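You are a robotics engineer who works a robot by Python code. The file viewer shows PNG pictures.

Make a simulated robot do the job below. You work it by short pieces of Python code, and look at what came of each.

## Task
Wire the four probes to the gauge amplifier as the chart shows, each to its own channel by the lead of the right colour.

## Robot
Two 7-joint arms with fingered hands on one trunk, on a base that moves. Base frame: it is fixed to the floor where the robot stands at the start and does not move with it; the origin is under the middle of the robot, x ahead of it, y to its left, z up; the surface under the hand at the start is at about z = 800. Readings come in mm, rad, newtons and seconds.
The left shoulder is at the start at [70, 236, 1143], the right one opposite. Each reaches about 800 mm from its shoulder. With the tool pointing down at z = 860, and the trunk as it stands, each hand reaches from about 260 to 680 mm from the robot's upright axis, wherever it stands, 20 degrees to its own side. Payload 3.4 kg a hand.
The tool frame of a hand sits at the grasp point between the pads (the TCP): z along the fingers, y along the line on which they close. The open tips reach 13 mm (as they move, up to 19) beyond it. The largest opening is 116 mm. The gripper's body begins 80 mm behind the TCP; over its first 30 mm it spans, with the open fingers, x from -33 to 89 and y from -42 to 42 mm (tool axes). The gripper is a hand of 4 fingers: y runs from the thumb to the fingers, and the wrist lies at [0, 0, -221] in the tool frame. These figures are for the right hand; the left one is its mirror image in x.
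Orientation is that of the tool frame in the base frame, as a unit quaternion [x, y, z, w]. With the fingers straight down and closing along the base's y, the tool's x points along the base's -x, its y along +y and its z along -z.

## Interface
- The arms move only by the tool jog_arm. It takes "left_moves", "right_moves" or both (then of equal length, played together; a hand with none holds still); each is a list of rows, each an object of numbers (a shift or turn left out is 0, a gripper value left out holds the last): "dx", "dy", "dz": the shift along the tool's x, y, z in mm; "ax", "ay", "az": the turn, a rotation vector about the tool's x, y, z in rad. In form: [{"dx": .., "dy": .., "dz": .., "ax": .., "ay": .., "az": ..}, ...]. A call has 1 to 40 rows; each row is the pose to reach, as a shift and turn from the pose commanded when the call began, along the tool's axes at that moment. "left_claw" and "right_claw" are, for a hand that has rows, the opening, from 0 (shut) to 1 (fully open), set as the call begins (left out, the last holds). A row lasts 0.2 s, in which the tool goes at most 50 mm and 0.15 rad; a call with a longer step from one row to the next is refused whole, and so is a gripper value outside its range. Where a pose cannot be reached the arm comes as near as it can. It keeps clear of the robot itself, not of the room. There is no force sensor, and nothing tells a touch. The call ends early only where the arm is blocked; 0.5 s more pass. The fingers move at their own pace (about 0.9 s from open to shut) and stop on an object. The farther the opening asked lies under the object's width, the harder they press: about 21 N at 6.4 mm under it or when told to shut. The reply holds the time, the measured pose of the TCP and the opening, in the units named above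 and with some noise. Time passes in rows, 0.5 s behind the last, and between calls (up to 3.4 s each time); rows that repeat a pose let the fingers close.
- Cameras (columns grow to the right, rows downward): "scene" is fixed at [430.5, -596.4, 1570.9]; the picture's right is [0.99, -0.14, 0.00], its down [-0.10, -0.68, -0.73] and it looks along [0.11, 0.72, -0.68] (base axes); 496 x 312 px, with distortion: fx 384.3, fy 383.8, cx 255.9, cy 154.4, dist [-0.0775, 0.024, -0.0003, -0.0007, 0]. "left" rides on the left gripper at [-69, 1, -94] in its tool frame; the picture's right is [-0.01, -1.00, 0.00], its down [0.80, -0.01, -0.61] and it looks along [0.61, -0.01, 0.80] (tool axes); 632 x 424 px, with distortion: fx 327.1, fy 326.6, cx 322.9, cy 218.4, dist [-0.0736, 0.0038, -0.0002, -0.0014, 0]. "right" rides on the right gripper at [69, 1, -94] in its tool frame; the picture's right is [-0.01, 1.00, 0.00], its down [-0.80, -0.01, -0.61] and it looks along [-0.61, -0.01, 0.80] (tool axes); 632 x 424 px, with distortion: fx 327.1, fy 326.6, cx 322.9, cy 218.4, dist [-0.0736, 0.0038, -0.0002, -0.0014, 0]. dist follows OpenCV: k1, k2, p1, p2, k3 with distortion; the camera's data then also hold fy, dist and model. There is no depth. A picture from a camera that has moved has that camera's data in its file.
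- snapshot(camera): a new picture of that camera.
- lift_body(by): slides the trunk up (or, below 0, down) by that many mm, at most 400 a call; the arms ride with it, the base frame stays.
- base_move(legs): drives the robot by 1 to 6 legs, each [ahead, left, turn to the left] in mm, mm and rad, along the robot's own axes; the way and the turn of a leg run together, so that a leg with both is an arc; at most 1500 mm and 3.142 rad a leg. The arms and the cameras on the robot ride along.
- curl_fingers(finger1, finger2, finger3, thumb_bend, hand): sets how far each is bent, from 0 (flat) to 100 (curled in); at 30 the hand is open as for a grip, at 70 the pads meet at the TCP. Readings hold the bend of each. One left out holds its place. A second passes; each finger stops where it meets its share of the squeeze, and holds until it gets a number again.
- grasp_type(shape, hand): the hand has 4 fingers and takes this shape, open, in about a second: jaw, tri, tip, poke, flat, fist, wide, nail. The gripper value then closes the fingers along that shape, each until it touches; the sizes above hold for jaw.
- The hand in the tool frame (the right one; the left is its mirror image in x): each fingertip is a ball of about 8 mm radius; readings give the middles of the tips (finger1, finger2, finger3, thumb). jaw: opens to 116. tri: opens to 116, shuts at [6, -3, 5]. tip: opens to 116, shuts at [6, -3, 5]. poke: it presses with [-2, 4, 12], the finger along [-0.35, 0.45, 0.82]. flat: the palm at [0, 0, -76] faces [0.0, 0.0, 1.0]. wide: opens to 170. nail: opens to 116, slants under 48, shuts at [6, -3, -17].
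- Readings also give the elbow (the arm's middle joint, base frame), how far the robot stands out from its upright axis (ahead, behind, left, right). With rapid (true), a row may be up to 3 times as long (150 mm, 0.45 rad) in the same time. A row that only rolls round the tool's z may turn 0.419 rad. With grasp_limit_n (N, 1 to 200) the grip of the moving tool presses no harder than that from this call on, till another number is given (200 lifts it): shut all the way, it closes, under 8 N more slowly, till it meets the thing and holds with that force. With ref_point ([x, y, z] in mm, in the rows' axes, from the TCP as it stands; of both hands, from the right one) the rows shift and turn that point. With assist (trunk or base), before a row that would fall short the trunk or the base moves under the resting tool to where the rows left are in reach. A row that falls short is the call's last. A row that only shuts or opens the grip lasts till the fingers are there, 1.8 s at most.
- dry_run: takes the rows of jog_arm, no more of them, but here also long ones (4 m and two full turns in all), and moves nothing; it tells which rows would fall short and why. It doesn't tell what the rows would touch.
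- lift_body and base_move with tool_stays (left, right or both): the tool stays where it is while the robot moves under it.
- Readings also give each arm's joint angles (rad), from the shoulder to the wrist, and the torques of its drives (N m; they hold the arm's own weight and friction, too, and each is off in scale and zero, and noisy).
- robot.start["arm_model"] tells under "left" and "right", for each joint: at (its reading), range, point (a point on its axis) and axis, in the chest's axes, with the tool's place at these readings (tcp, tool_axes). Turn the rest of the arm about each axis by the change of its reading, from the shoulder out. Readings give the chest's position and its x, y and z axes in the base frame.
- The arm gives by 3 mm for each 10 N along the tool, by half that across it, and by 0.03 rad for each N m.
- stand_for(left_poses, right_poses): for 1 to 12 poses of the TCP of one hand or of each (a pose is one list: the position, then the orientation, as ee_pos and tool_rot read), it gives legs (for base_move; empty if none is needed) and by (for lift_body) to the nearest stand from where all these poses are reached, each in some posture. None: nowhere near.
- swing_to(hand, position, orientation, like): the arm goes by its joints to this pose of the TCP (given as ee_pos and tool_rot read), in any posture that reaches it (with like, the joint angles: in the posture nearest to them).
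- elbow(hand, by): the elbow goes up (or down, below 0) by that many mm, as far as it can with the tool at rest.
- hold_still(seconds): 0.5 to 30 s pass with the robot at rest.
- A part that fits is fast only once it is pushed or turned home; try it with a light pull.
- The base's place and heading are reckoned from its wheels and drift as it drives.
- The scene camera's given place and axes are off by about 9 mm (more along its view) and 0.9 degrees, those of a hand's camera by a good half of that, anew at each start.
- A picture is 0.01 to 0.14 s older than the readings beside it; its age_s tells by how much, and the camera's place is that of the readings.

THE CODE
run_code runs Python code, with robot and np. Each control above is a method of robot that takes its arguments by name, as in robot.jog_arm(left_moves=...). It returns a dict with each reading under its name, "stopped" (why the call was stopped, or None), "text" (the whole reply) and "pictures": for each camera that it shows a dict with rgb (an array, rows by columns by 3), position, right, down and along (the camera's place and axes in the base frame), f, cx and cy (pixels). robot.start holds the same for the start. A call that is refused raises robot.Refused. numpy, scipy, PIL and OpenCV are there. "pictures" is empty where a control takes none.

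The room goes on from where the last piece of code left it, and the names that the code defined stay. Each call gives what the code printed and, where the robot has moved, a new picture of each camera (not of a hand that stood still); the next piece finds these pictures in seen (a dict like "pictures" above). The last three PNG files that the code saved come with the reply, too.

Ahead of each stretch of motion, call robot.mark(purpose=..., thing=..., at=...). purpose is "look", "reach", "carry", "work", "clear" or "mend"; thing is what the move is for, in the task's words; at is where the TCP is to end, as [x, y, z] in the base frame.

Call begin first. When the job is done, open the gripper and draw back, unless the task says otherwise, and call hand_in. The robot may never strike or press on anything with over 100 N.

Request:
begin()

```text
The code runs in /workdir/runs/start0.
time_s: 0.0
left_ee_pos: [450.9, 208.1, 1132.0]
left_tool_rot: [0.0, 1.0, 0.0, 0.0]
left_gripper_width: 115.9
left_shape: jaw
left_bend: [30.0, 30.0, 30.0, 30.0]
left_fingertips: [[-18.7, 66.4, 5.1], [19.3, 66.1, 5.1], [19.1, -65.5, 5.0], [-19.3, -66.1, 5.3]]
left_joint angles: [1.901, 0.796, -1.335, 1.649, -1.279, 2.011, -0.625]
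left_joint torques: [11.5, -0.87, 5.21, 0.06, 0.12, -0.08, 0.06]
left_elbow: [266.3, 412.9, 1216.1]
right_ee_pos: [440.7, -127.7, 1119.4]
right_tool_rot: [0.0, 1.0, 0.001, 0.0]
right_gripper_width: 115.7
right_shape: jaw
right_bend: [30.0, 30.0, 30.0, 30.0]
right_fingertips: [[19.2, 66.1, 4.6], [-19.1, 65.6, 5.0], [-19.8, -66.1, 5.2], [19.1, -66.5, 4.7]]
right_joint angles: [1.789, 0.586, -1.222, 1.663, 1.815, -2.011, -0.408]
right_joint torques: [13.26, -0.74, 3.83, -1.13, -0.01, -0.03, -0.02]
right_elbow: [303.8, -364.8, 1206.1]
trunk travel left (down, up): [-650.0, 290.0]
robot x, y, heading: [-1.0, 1.5, 0.0]
stands out: [547.0, 263.0, 483.0, 437.0]
chest position: [3.3, 0.4, 1143.4]
chest axes: [[1.0, 0.0, -0.0029], [0.0, 1.0, -0.0003], [0.0029, 0.0003, 1.0]]
at 0 s; pictures: scene, right, left
```

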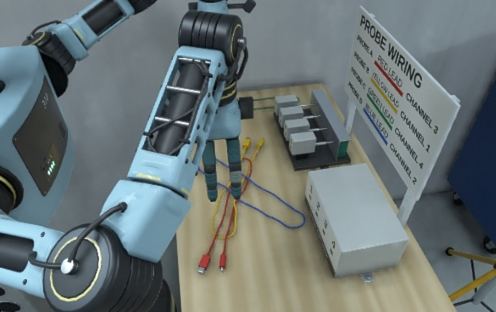

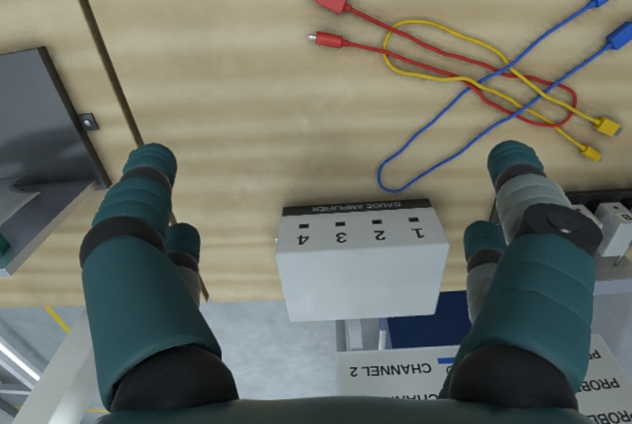

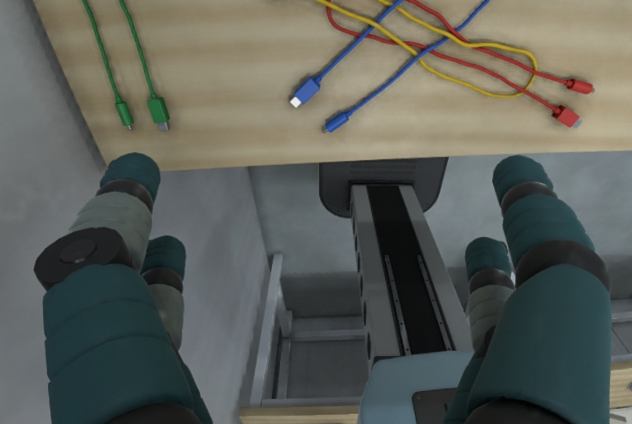

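```python
import cv2, json, os
from PIL import Image
print(os.getcwd())
S=robot.start
print(S.keys())
for k,p in S['pictures'].items():
    print(k,{a:b for a,b in p.items() if a!='rgb'})
def save(img,name,scale=1,crop=None,rot=False):
    a=np.asarray(img)
    if crop: a=a[crop[1]:crop[3],crop[0]:crop[2]]
    a=cv2.resize(a,None,fx=scale,fy=scale,interpolation=cv2.INTER_CUBIC)
    if rot: a=a[::-1,::-1]
    Image.fromarray(np.ascontiguousarray(a)).save(name)
save(S['pictures']['scene']['rgb'],'s.png',3)
save(S['pictures']['right']['rgb'],'r.png',2.4,rot=True)
save(S['pictures']['left']['rgb'],'l.png',2.4)
print(S['arm_model'])
```

```text
/workdir/runs/start0
dict_keys(['stopped', 'text', 'time_s', 'left_ee_pos', 'left_tool_rot', 'left_gripper_width', 'left_shape', 'left_bend', 'left_fingertips', 'left_joint angles', 'left_joint torques', 'left_elbow', 'right_ee_pos', 'right_tool_rot', 'right_gripper_width', 'right_shape', 'right_bend', 'right_fingertips', 'right_joint angles', 'right_joint torques', 'right_elbow', 'trunk travel left (down, up)', 'robot x, y, heading', 'stands out', 'chest position', 'chest axes', 'pictures', 'arm_model'])
scene {'position': array([ 430.5, -596.4, 1570.9]), 'right': array([ 0.9896, -0.1441,  0.    ]), 'down': array([-0.0985, -0.6763, -0.73  ]), 'along': array([ 0.1052,  0.7224, -0.6835]), 'f': 384.3, 'cx': 255.9, 'cy': 154.4, 'fy': 383.8, 'dist': array([-0.0775,  0.024 , -0.0003, -0.0007,  0.    ]), 'model': 'radial', 'age_s': 0.083}
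right {'position': array([ 371.8, -125.5, 1214.7]), 'right': array([0.0104, 1.    , 0.0018]), 'down': array([ 0.7959, -0.0093,  0.6054]), 'along': array([ 0.6053, -0.005 , -0.7959]), 'f': 327.1, 'cx': 322.9, 'cy': 218.4, 'fy': 326.6, 'dist': array([-0.0736,  0.0038, -0.0002, -0.0014,  0.    ]), 'model': 'radial', 'age_s': 0.088}
left {'position': array([ 519.7,  208.9, 1225.5]), 'right': array([ 7.2e-03, -1.0e+00,  5.0e-04]), 'down': array([-0.7942, -0.0054,  0.6077]), 'along': array([-0.6076, -0.0047, -0.7942]), 'f': 327.1, 'cx': 322.9, 'cy': 218.4, 'fy': 326.6, 'dist': array([-0.0736,  0.0038, -0.0002, -0.0014,  0.    ]), 'model': 'radial', 'age_s': 0.084}
{'left': {'at': [1.90101, 0.79604, -1.33518, 1.64916, -1.2795, 2.01097, -0.62413], 'range': [[-1.15192, 2.96706], [-0.40143, 2.56563], [-2.56563, 2.56563], [0.03491, 2.51327], [-2.86234, 2.86234], [-2.00713, 2.00713], [-3.00197, 3.00197]], 'point': [[66.6, 168.8, 0.3], [66.6, 235.7, 0.4], [120.9, 294.4, 19.2], [264.1, 411.7, 75.8], [335.4, 359.3, 125.0], [444.2, 207.7, 213.4], [444.4, 207.7, 158.4]], 'axis': [[0.0, -1.0, -0.0003], [-0.3271, -0.0003, 0.945], [-0.6611, -0.7145, -0.229], [0.4757, -0.163, -0.8644], [-0.5268, 0.7342, -0.4283], [0.8114, 0.5845, 0.004], [-0.0047, -0.0003, 1.0]], 'slides': [False, False, False, False, False, False, False], 'tcp': [445.2, 207.8, -8.0], 'tool_axes': [[-1.0, -0.0002, -0.0047], [-0.0002, 1.0, 0.0003], [0.0047, 0.0003, -1.0]]}, 'right': {'at': [1.78949, 0.58713, -1.22243, 1.66278, 1.81532, -2.01079, -0.40788], 'range': [[-1.15192, 2.96706], [-0.40143, 2.56563], [-2.56563, 2.56563], [0.03491, 2.51327], [-2.86234, 2.86234], [-2.00713, 2.00713], [-3.00197, 3.00197]], 'point': [[66.6, -169.5, 0.2], [66.6, -236.4, 0.2], [133.3, -281.9, 15.2], [301.2, -365.5, 63.1], [360.1, -298.7, 111.1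], [433.7, -127.4, 199.7], [434.0, -127.3, 144.7]], 'axis': [[0.0, -1.0, -0.0003], [0.2199, 0.0003, -0.9755], [0.8121, -0.5541, 0.1829], [-0.3911, -0.2844, 0.8753], [0.3566, 0.8299, 0.429], [0.9179, -0.3968, 0.0047], [0.0056, 0.0013, -1.0]], 'slides': [False, False, False, False, False, False, False], 'tcp': [435.0, -127.1, -21.7], 'tool_axes': [[-1.0, 0.0002, -0.0056], [0.0002, 1.0, 0.0013], [0.0056, 0.0013, -1.0]]}}
at 0 s; pictures: s.png, r.png, l.png
```

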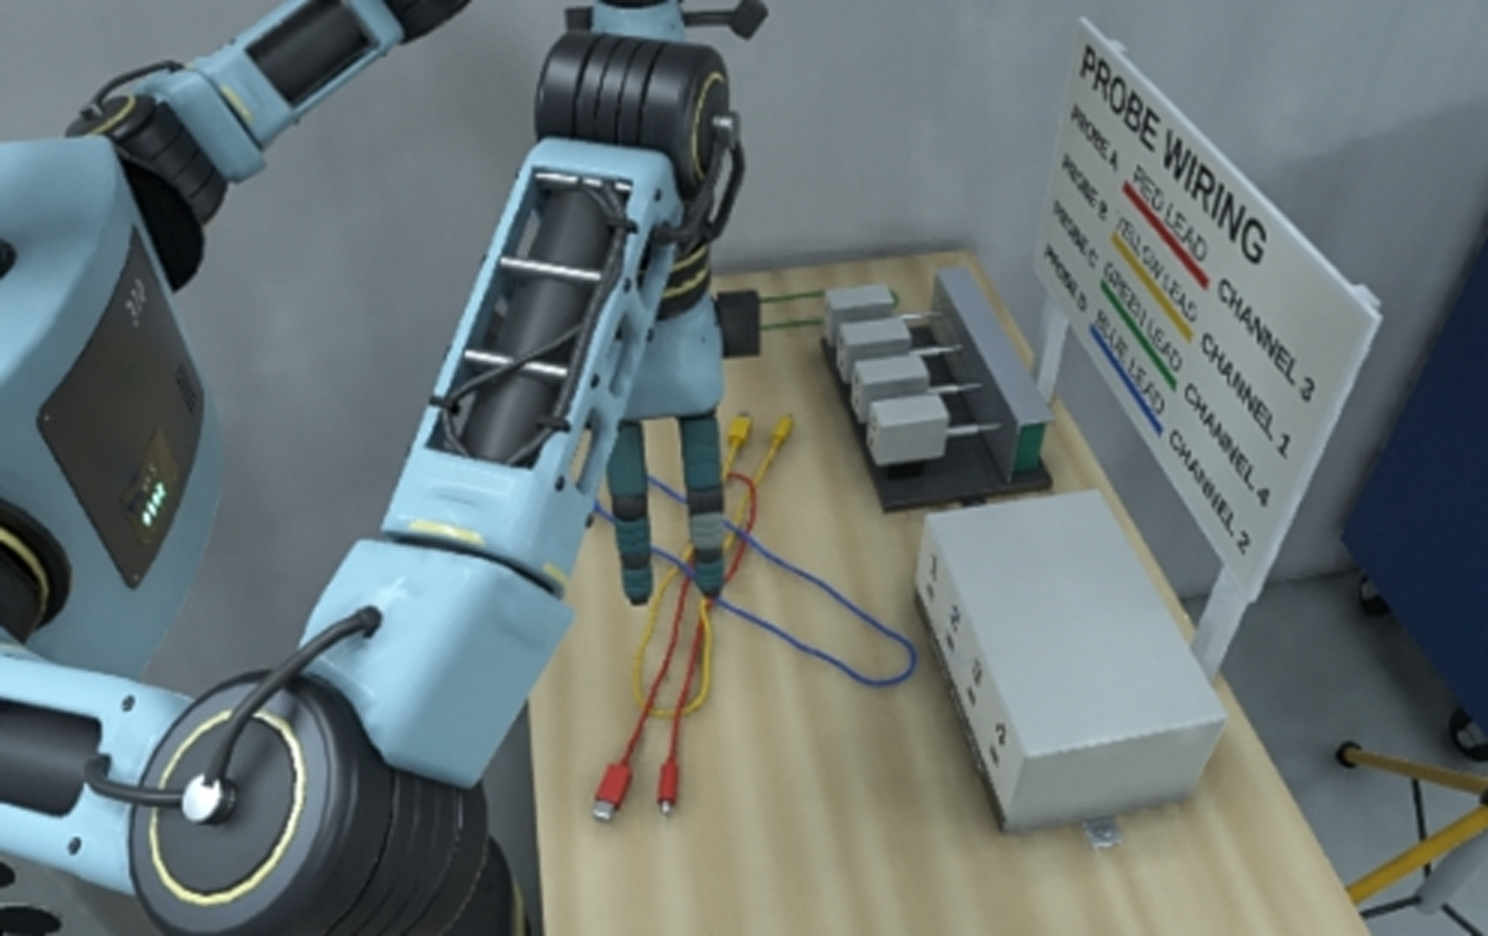

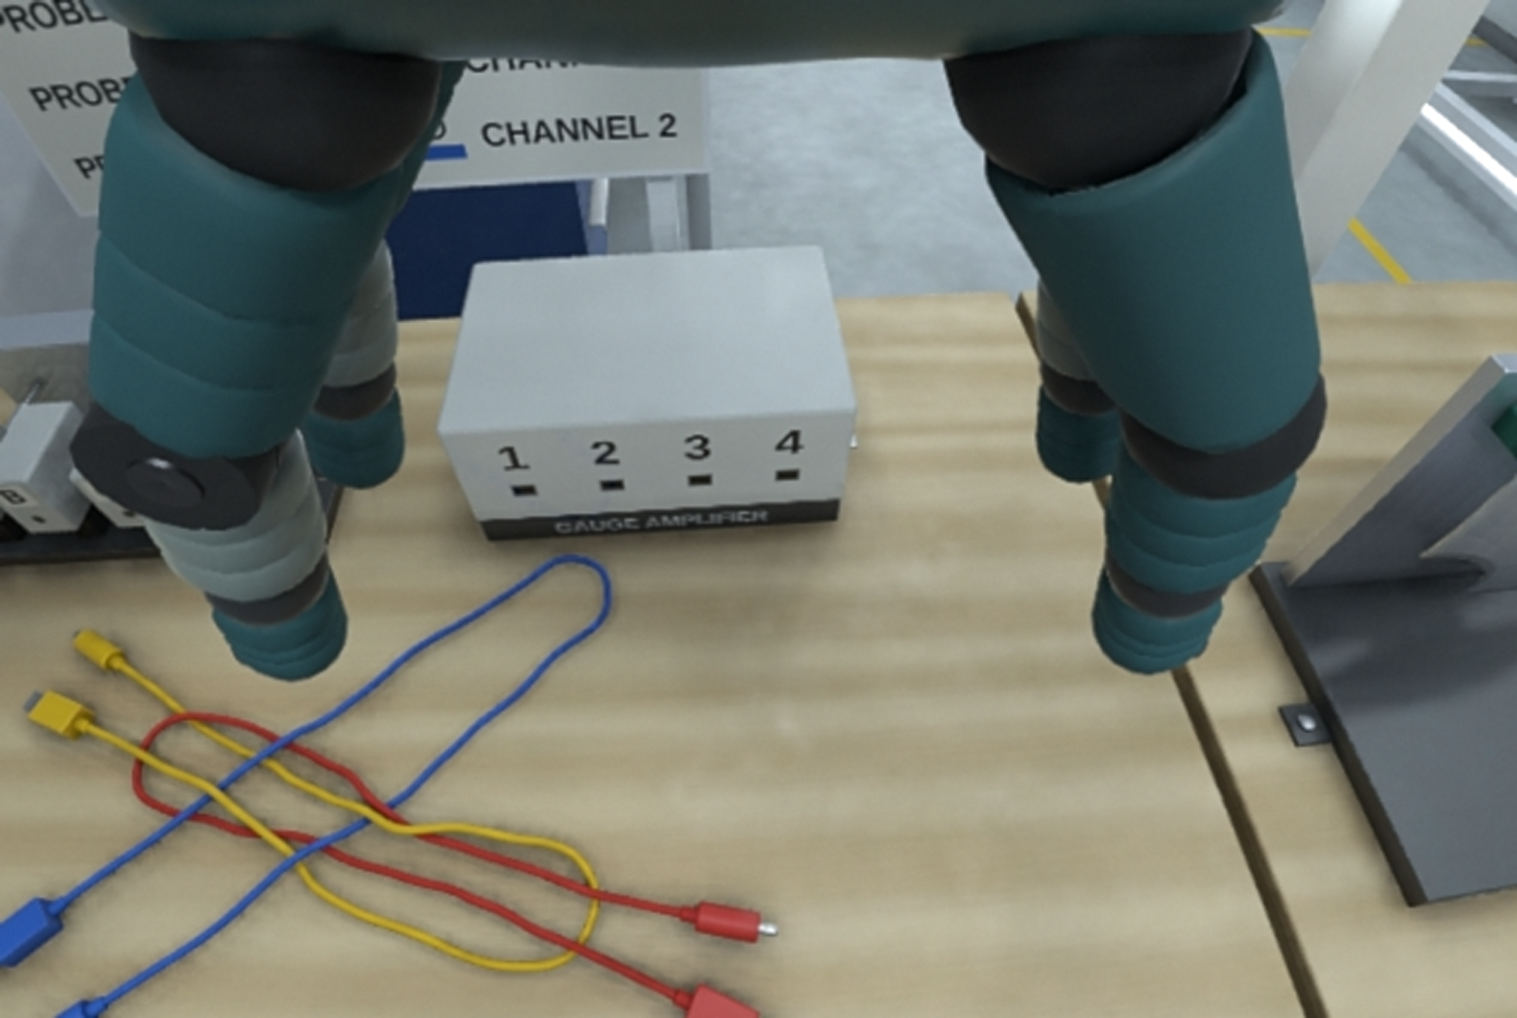

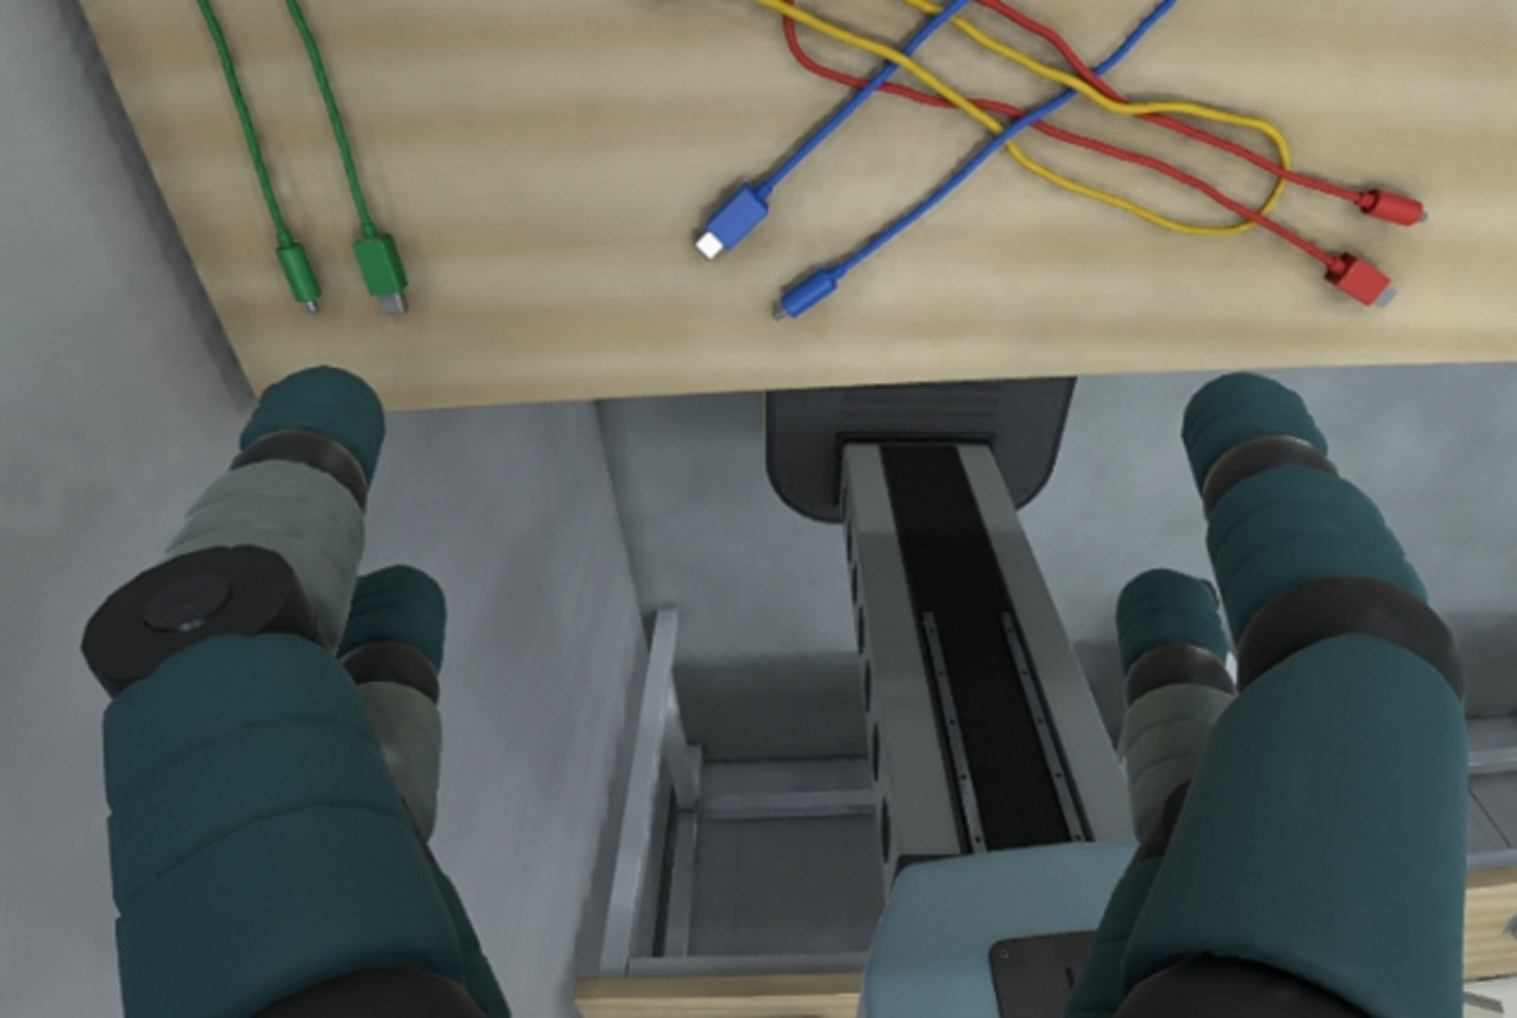

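```python
from scipy.spatial.transform import Rotation as Rot
def K(p): return np.array([[p['f'],0,p['cx']],[0,p['fy'],p['cy']],[0,0,1.]])
def Rcam(p):
    R=np.array([p['right'],p['down'],p['along']],float).T
    u,s,vt=np.linalg.svd(R); return u@vt
def ray(p,uv):
    n=cv2.undistortPointsIter(np.array([[uv]],float),K(p),np.array(p['dist'],float),None,None,(3,50,1e-9))[0,0]
    d=Rcam(p)@np.array([n[0],n[1],1.]); return np.array(p['position'],float),d/np.linalg.norm(d)
def onz(p,uv,z):
    o,d=ray(p,uv); return o+d*(z-o[2])/d[2]
def onplane(p,uv,p0,n):
    o,d=ray(p,uv); n=np.array(n,float); return o+d*((np.array(p0)-o)@n)/(d@n)
def proj(p,X):
    X=np.atleast_2d(np.array(X,float)); c=(X-np.array(p['position']))@Rcam(p)
    uv,_=cv2.projectPoints(c,np.zeros(3),np.zeros(3),K(p),np.array(p['dist'],float)); return uv[:,0]
def tri(obs):
    A=np.zeros((3,3));b=np.zeros(3);rs=[]
    for p,uv in obs:
        o,d=ray(p,uv);M=np.eye(3)-np.outer(d,d);A+=M;b+=M@o;rs.append((o,M))
    X=np.linalg.solve(A,b); return X,[round(float(np.linalg.norm(M@(X-o))),1) for o,M in rs]
def snap(cam,n=6):
    ps=[robot.snapshot(camera=cam)['pictures'][cam] for i in range(n)]
    p=dict(ps[-1]); p['rgb']=np.clip(np.mean([q['rgb'].astype(float) for q in ps],0)+.5,0,255).astype(np.uint8)
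    for k in ('position','right','down','along'): p[k]=np.mean([q[k] for q in ps],0)
    return p
def zoom(p,name,crop,scale=6,rot=False,grid=10,pts=None,gamma=1.0):
    img=p['rgb'] if isinstance(p,dict) else p
    x0,y0,x1,y1=crop; x0=max(x0,0);y0=max(y0,0);x1=min(x1,img.shape[1]);y1=min(y1,img.shape[0])
    a=cv2.resize(img[y0:y1,x0:x1],None,fx=scale,fy=scale,interpolation=cv2.INTER_CUBIC)
    if gamma!=1: a=(255*(a/255.)**gamma).astype(np.uint8)
    H,W=a.shape[:2]
    def T(u,v):
        X=(u-x0+.5)*scale-.5;Y=(v-y0+.5)*scale-.5
        return (int(round(W-1-X)),int(round(H-1-Y))) if rot else (int(round(X)),int(round(Y)))
    if rot: a=a[::-1,::-1]
    a=np.ascontiguousarray(a)
    if grid:
        for u in range((x0//grid+1)*grid,x1,grid):
            X=T(u,y0)[0]; cv2.line(a,(X,0),(X,8),(255,0,255),1); cv2.putText(a,str(u),(X-12,20),0,.38,(255,0,255),1)
            for v in range((y0//grid+1)*grid,y1,grid): cv2.circle(a,T(u,v),1,(255,0,255),-1)
        for v in range((y0//grid+1)*grid,y1,grid):
            Y=T(x0,v)[1]; cv2.line(a,(0,Y),(8,Y),(255,0,255),1); cv2.putText(a,str(v),(10,Y+4),0,.38,(255,0,255),1)
    if pts is not None:
        for u,v in pts: cv2.drawMarker(a,T(u,v),(0,255,255),cv2.MARKER_CROSS,9,1)
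    if name: Image.fromarray(a).save(name)
    return a
s0=snap('scene',10); r0=snap('right',10); l0=snap('left',10)
zoom(s0,'a.png',(330,0,470,210),6,grid=0)
zoom(s0,'b.png',(260,80,420,290),6)
zoom(r0,'c.png',(560,0,632,300),4,rot=True)
```

```text
at 0 s; pictures: a.png, b.png, c.png
```

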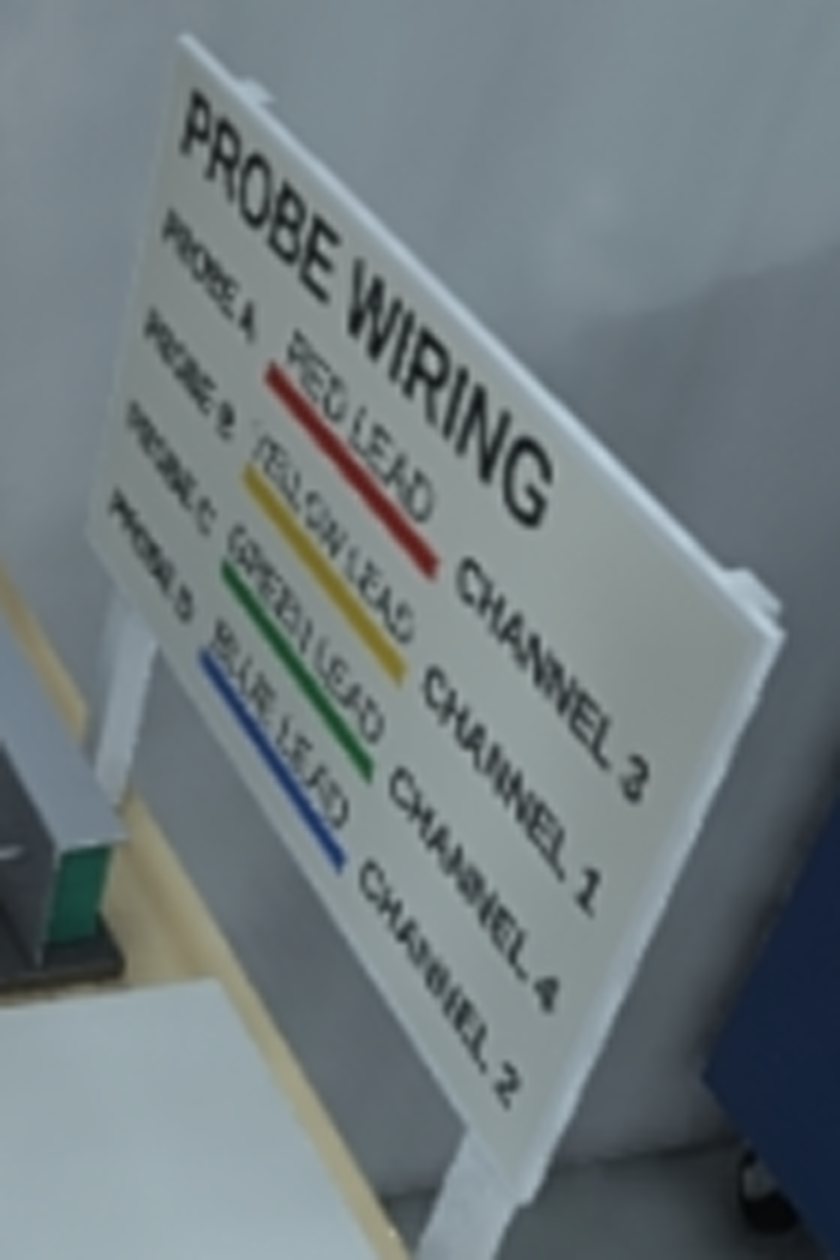

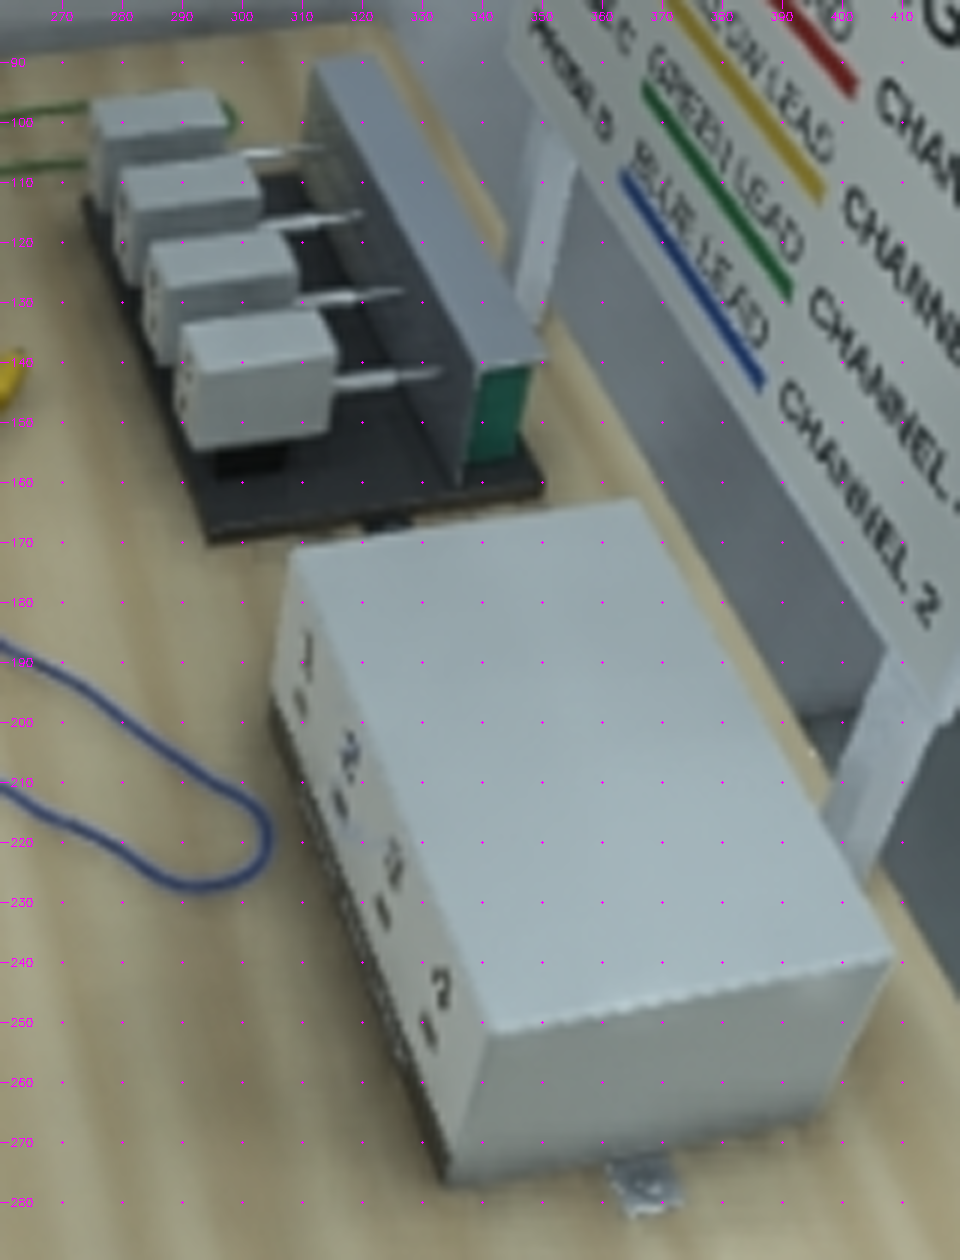

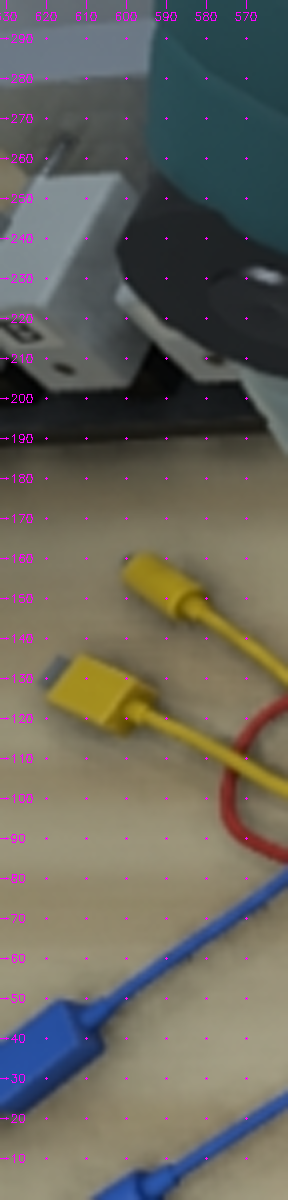

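```python
a=zoom(l0,None,(100,80,190,145),8);b=zoom(l0,None,(280,65,370,140),8);c=zoom(l0,None,(540,70,610,135),8)
def tile(ims,name,cols=2):
    H=max(i.shape[0] for i in ims);W=max(i.shape[1] for i in ims);rows=(len(ims)+cols-1)//cols
    T=np.zeros((H*rows,W*cols,3),np.uint8)
    for k,i in enumerate(ims): T[(k//cols)*H:(k//cols)*H+i.shape[0],(k%cols)*W:(k%cols)*W+i.shape[1]]=i
    Image.fromarray(T).save(name)
d=zoom(r0,None,(295,0,365,60),8,rot=True)
tile([a,b,c,d],'a.png')
zoom(r0,'b.png',(265,180,460,330),7,rot=True)
a=zoom(r0,None,(570,110,632,175),8,rot=True);b=zoom(r0,None,(570,0,632,65),8,rot=True);c=zoom(s0,None,(190,240,240,285),12);d=zoom(s0,None,(230,130,275,170),12)
tile([a,b,c,d],'c.png')
```

```text
at 0 s; pictures: a.png, b.png, c.png
```

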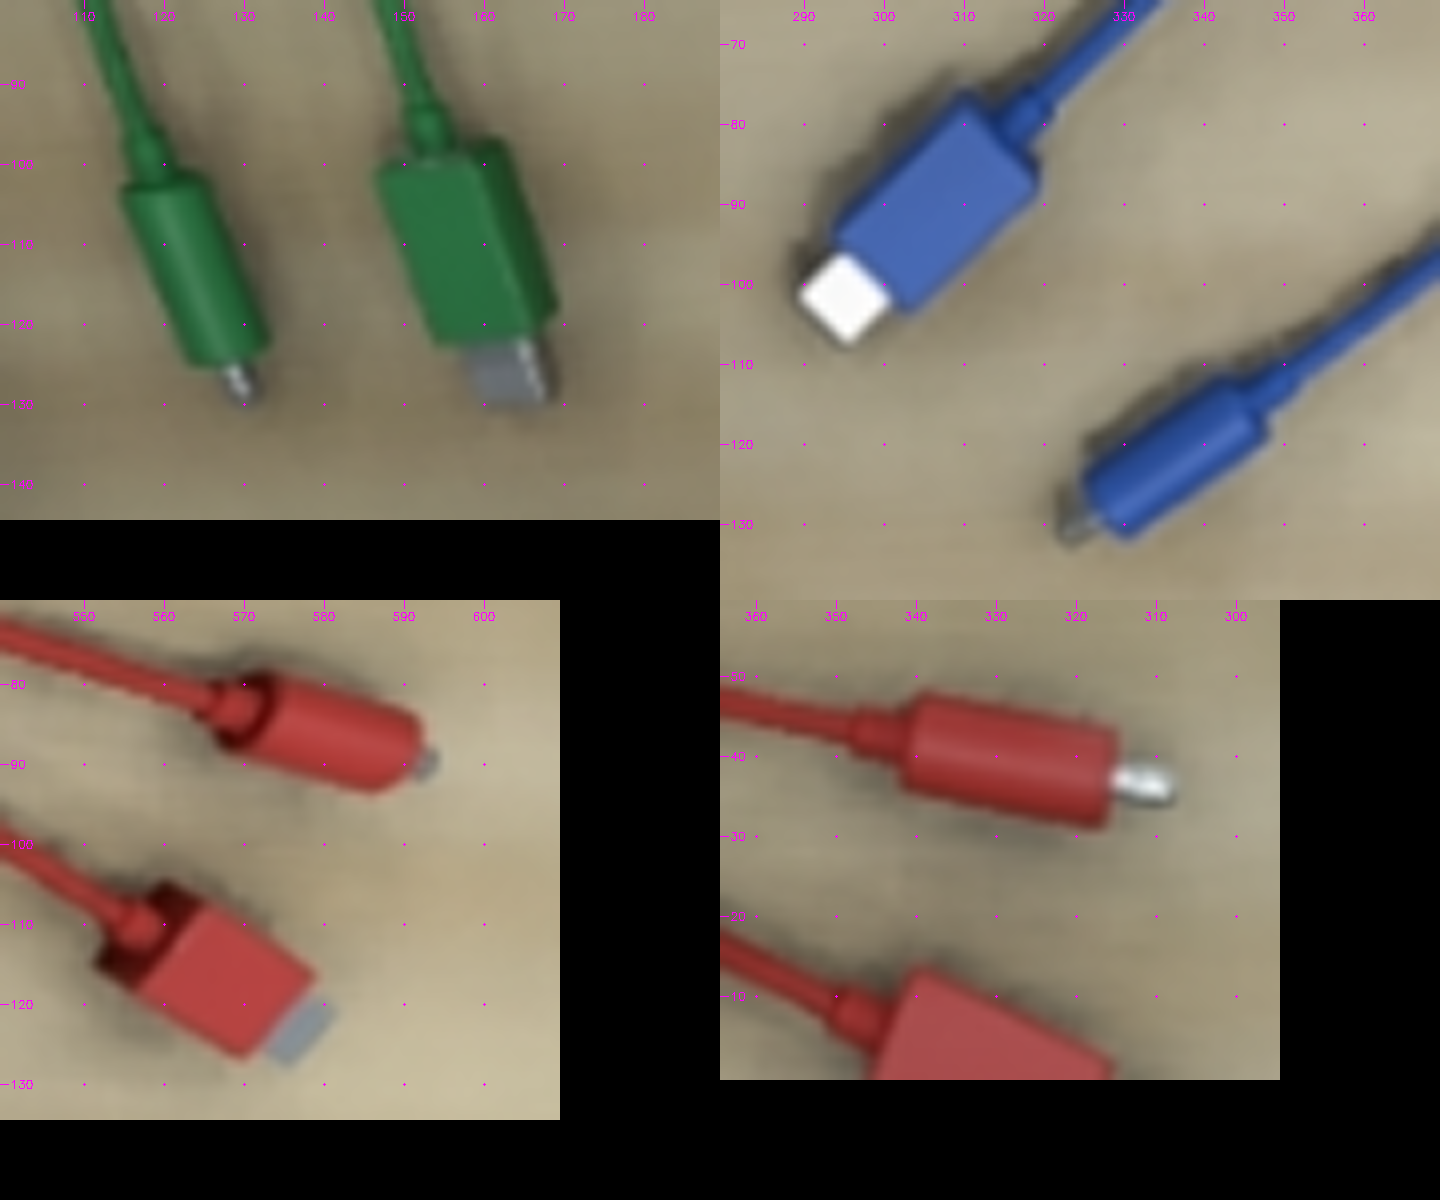

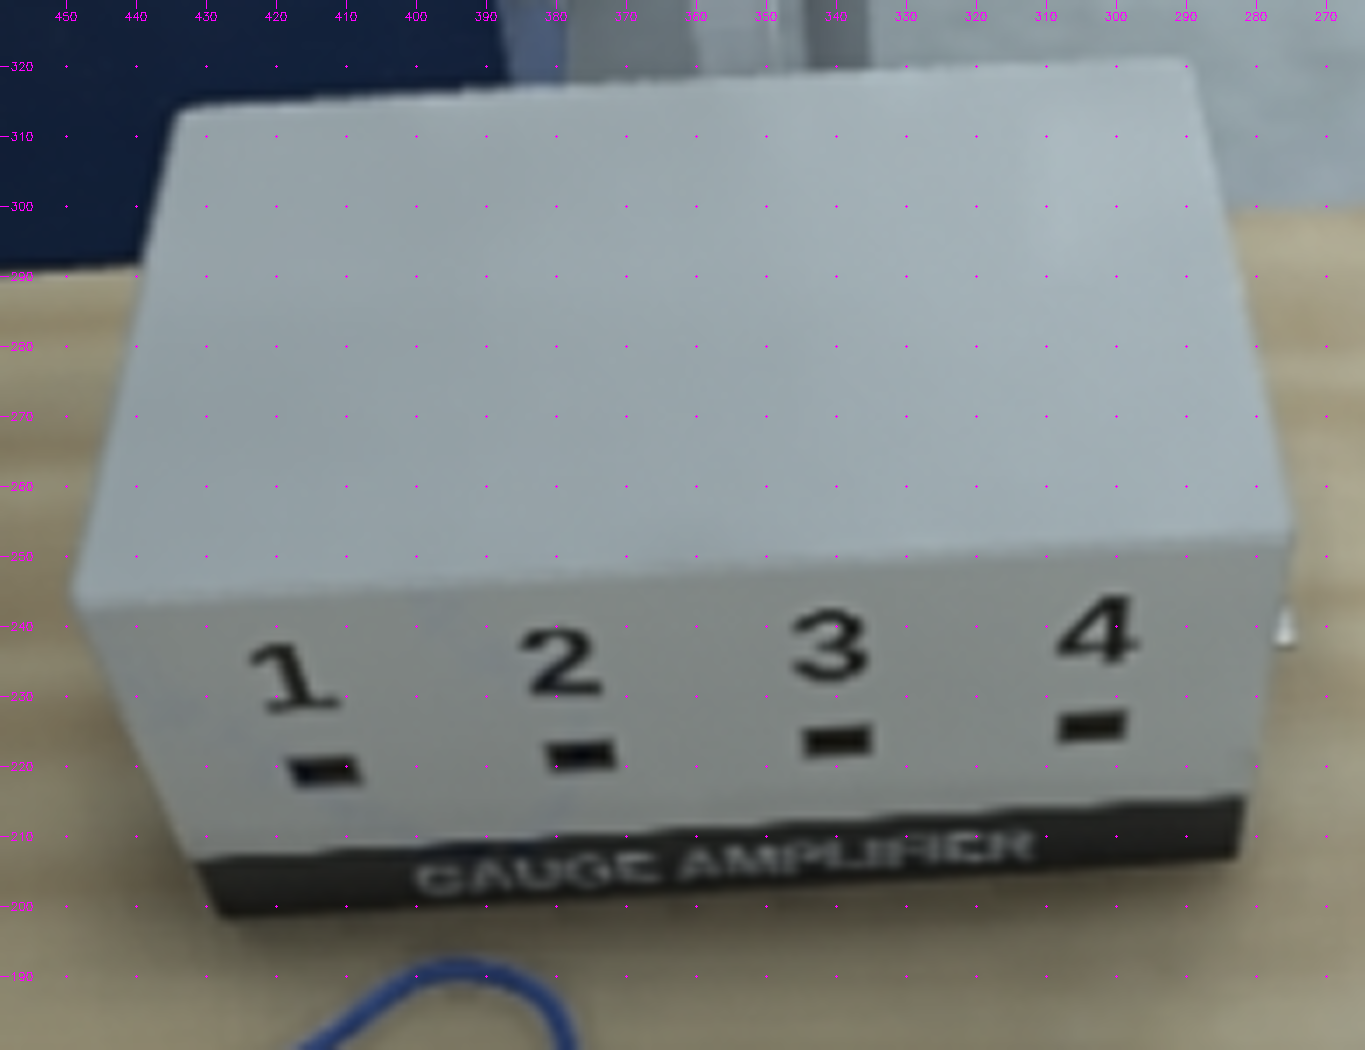

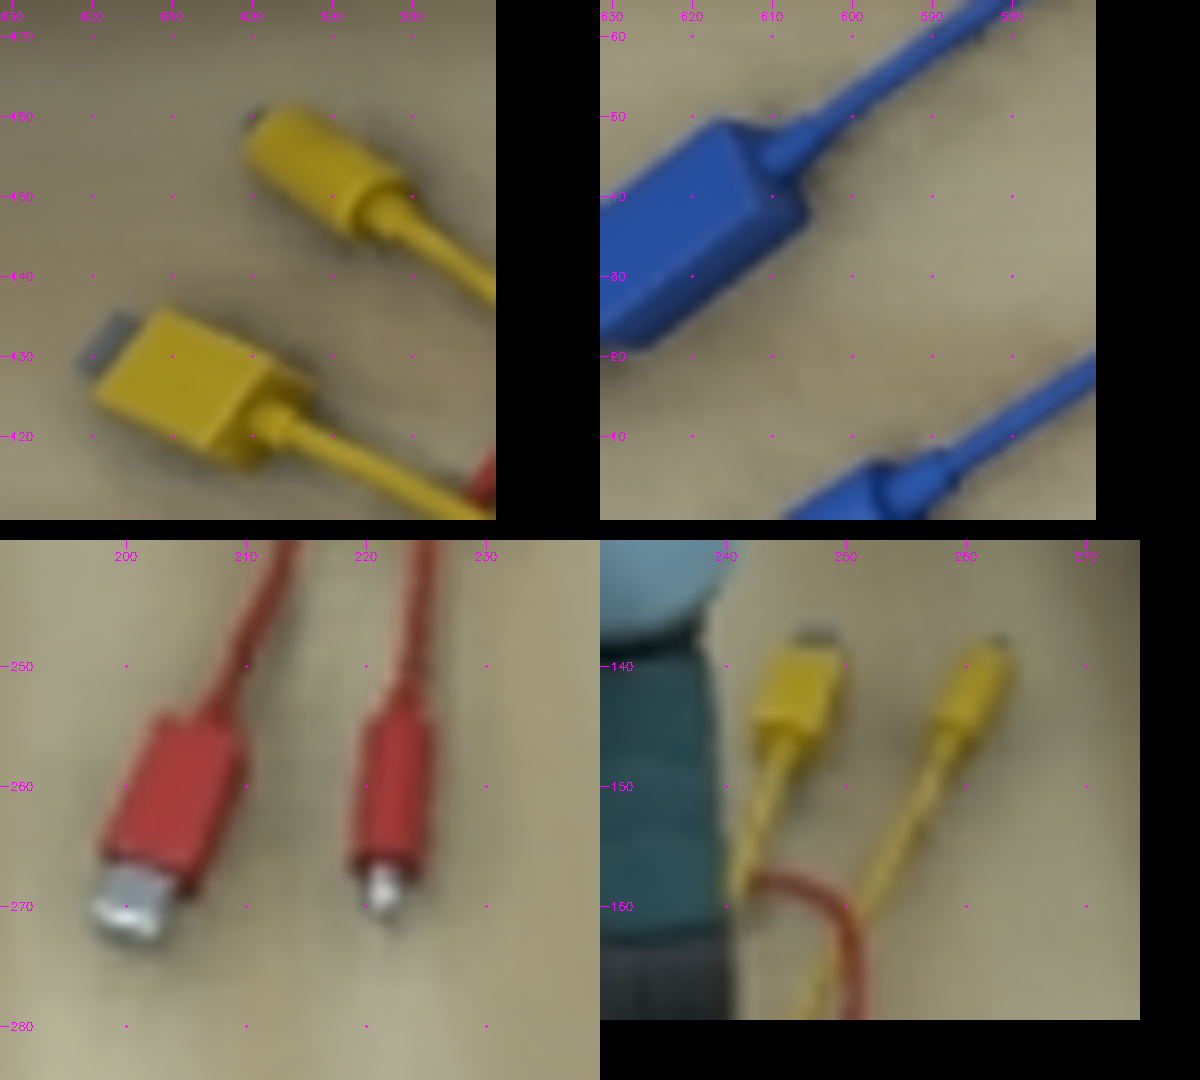

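```python
np.set_printoptions(precision=1,suppress=True,linewidth=160)
print('red barrel tip',tri([(l0,(593,90)),(r0,(307.5,36)),(s0,(221.3,270))]), tri([(l0,(593,90)),(r0,(307.5,36))]))
print('red usb top rear corner',tri([(l0,(565,108)),(r0,(339.3,13.5))]))
print('red usb top front corner',tri([(l0,(579,116.5)),(r0,(315.5,2))]))
print('blue usb top rear corners',tri([(l0,(310,77.5)),(r0,(616.5,49.5))]),tri([(l0,(319.3,87.5)),(r0,(612,39.5))]))
for nm,a,b in [('s1',(413,219.3),(310,197.5)),('s2',(376.5,221.5),(316.5,214)),('s3',(339.8,223.6),(323.5,232)),('s4',(303.3,225.8),(331.5,251.5)),('top FL',(449,243),(308.5,171.5)),('top FR',(274.5,253),(341,251.5)),('top BR',(289.5,321),(408.5,239)),('top BL',(434,314),(365.5,163)),('bot FR',(282.5,207),(334.5,276.5))]:
    print(nm,tri([(r0,a),(s0,b)]))
for nm,p,uv in [('green barrel rear',l0,(120,102)),('green barrel front',l0,(128,123)),('green barrel tip',l0,(130.5,129.5)),('green usb rear',l0,(154,99)),('green usb tip',l0,(164,129.5)),('blue usb rear',l0,(315,83)),('blue usb tip',l0,(292.5,104.5)),('blue bar rear',l0,(346,115)),('blue bar tip',l0,(322,131.5)),('red bar rear',r0,(340.5,41.5)),('red bar tip',r0,(307.5,36)),('red usb rear',l0,(557.5,110.5)),('red usb tip',l0,(579,125)),('yel bar rear',r0,(585,148.5)),('yel bar tip',r0,(600,160)),('yel usb rear',r0,(599,122)),('yel usb tip',r0,(619.5,133))]:
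    print(nm,onz(p,uv,806))
for uv in [(165,170),(632,150),(40,20),(100,160)]: print('edge',onz(l0,uv,800))
for uv in [(273.5,113),(294.5,169),(350,160)]: print('plate',onz(s0,uv,808))
for uv in [(290,133),(313,131),(291.5,141),(315.5,138.5),(274.5,96),(295,94.5)]: print('probe top',onz(s0,uv,870),onz(s0,uv,860))
```

```text
red barrel tip (array([ 419.2, -145.2,  807.5]), [5.1, 6.5, 3.6]) (array([ 420.1, -140.2,  817.1]), [4.2, 4.2])
red usb top rear corner (array([ 397.5, -105.9,  823.8]), [4.7, 4.7])
red usb top front corner (array([ 387. , -130.5,  824. ]), [4.4, 4.4])
blue usb top rear corners (array([424.3, 221.3, 819.5]), [4.6, 4.6]) (array([413.4, 210. , 820.3]), [5.2, 5.2])
s1 (array([654. ,  -0.3, 844.6]), [2.3, 2.3])
s2 (array([657.2, -52.5, 844.3]), [2.6, 2.6])
s3 (array([ 660.4, -105.1,  843.9]), [2.9, 2.9])
s4 (array([ 664.4, -157.7,  842.9]), [3.0, 3.0])
top FL (array([653.1,  35.8, 899.1]), [1.0, 1.0])
top FR (array([ 666.3, -193.4,  897.7]), [3.0, 3.0])
top BR (array([ 817.6, -185.2,  896.7]), [3.3, 3.3])
top BL (array([804. ,  46.1, 898.3]), [2.1, 2.1])
bot FR (array([ 668.1, -192.4,  791.9]), [1.7, 1.7])
green barrel rear [388.7 472.6 806. ]
green barrel front [359.9 471.3 806. ]
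green barrel tip [350.5 470.9 806. ]
green usb rear [391.6 425.5 806. ]
green usb tip [349.8 423.5 806. ]
blue usb rear [410.  217.6 806. ]
blue usb tip [382.9 246.7 806. ]
blue bar rear [369.5 177.3 806. ]
blue bar tip [346.4 208.6 806. ]
red bar rear [ 431.4 -105.4  806. ]
red bar tip [ 425.4 -142.4  806. ]
red usb rear [ 383.8 -108.1  806. ]
red usb tip [ 365.  -149.2  806. ]
yel bar rear [562.  246.5 806. ]
yel bar tip [579.8 279.6 806. ]
yel usb rear [522.4 249.3 806. ]
yel usb tip [537.2 289.4 806. ]
edge [283.7 442.8 800. ]
edge [ 328.1 -262.4  800. ]
edge [489.5 544.5 800. ]
edge [301.4 538.4 800. ]
plate [633.9 398.9 808. ]
plate [646.  135.3 808. ]
plate [812.2 147.6 808. ]
probe top [647.1 218.6 870. ] [650.2 230.2 860. ]
probe top [714.2 217.9 870. ] [718.2 229.5 860. ]
probe top [644.  184.1 870. ] [647.  195.2 860. ]
probe top [712.8 184.9 870. ] [716.9 196.  860. ]
probe top [636.6 406.2 870. ] [639.5 420.6 860. ]
probe top [703.3 405.3 870. ] [707.2 419.6 860. ]
at 0 s; pictures: none, as the robot has not moved
```

```python
for uv in [(615.5,207),(577,209)]: print(onplane(r0,uv,[643,250,0],[1,.057,0]))
for uv in [(290.3,148),(285,134.5),(280,122),(275.5,110)]: print('scene sock',onplane(s0,uv,[643,250,0],[1,.057,0]))
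print('wall/floor',onz(l0,(250,170),0),onz(l0,(270,260),0))
print('base',onz(l0,(320,165),250),onz(l0,(447,160),250))
AM=S['arm_model']
def fk(hand,q,full=False):
    m=AM[hand];R=np.eye(3);t=np.zeros(3);P=[];A=[]
    for i in range(7):
        p=np.array(m['point'][i]);a=np.array(m['axis'][i]);a=a/np.linalg.norm(a)
        P.append(R@p+t);A.append(R@a)
        Ri=Rot.from_rotvec(a*(q[i]-m['at'][i])).as_matrix()
        t=R@(p-Ri@p)+t;R=R@Ri
    pos=R@np.array(m['tcp'])+t;Rt=R@np.array(m['tool_axes']).T
    return (pos,Rt,np.array(P),np.array(A)) if full else (pos,Rt)
for h in AM:
    P=np.array(AM[h]['point']);print(h,np.linalg.norm(P[3]-P[1]),np.linalg.norm(P[5]-P[3]))
    q=np.array(AM[h]['at'])
    for e in (0.035,0.3,0.5,0.8):
        q[3]=e;_,_,PP,_=fk(h,q,True);print(e,np.linalg.norm(PP[5]-PP[1]))
zoom(r0,'a.png',(540,180,632,290),10,rot=True,gamma=.7)
zoom(s0,'b.png',(265,85,330,170),14,gamma=1.3)
```

```text
[639.5 311.4 841.4]
[643.1 248.8 840.9]
scene sock [646. 198. 831.]
scene sock [642.5 257.9 832.1]
scene sock [639.1 318.6 832.5]
scene sock [635.7 377.7 835.6]
wall/floor [-160.4  513.4   -0. ] [-694.8  476.8    0. ]
base [ -1.6 214.4 250. ] [  22.5 -210.6  250. ]
left 275.0770982833722 304.93568174288816
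0.035 578.0842962962525
0.3 579.2658444217273
0.5 573.4458933311083
0.8 554.0367945058072
right 275.06431975085394 304.80718495468574
0.035 577.9331363091999
0.3 579.1311542210005
0.5 573.325078701063
0.8 553.9387807440033
at 0 s; pictures: a.png, b.png
```

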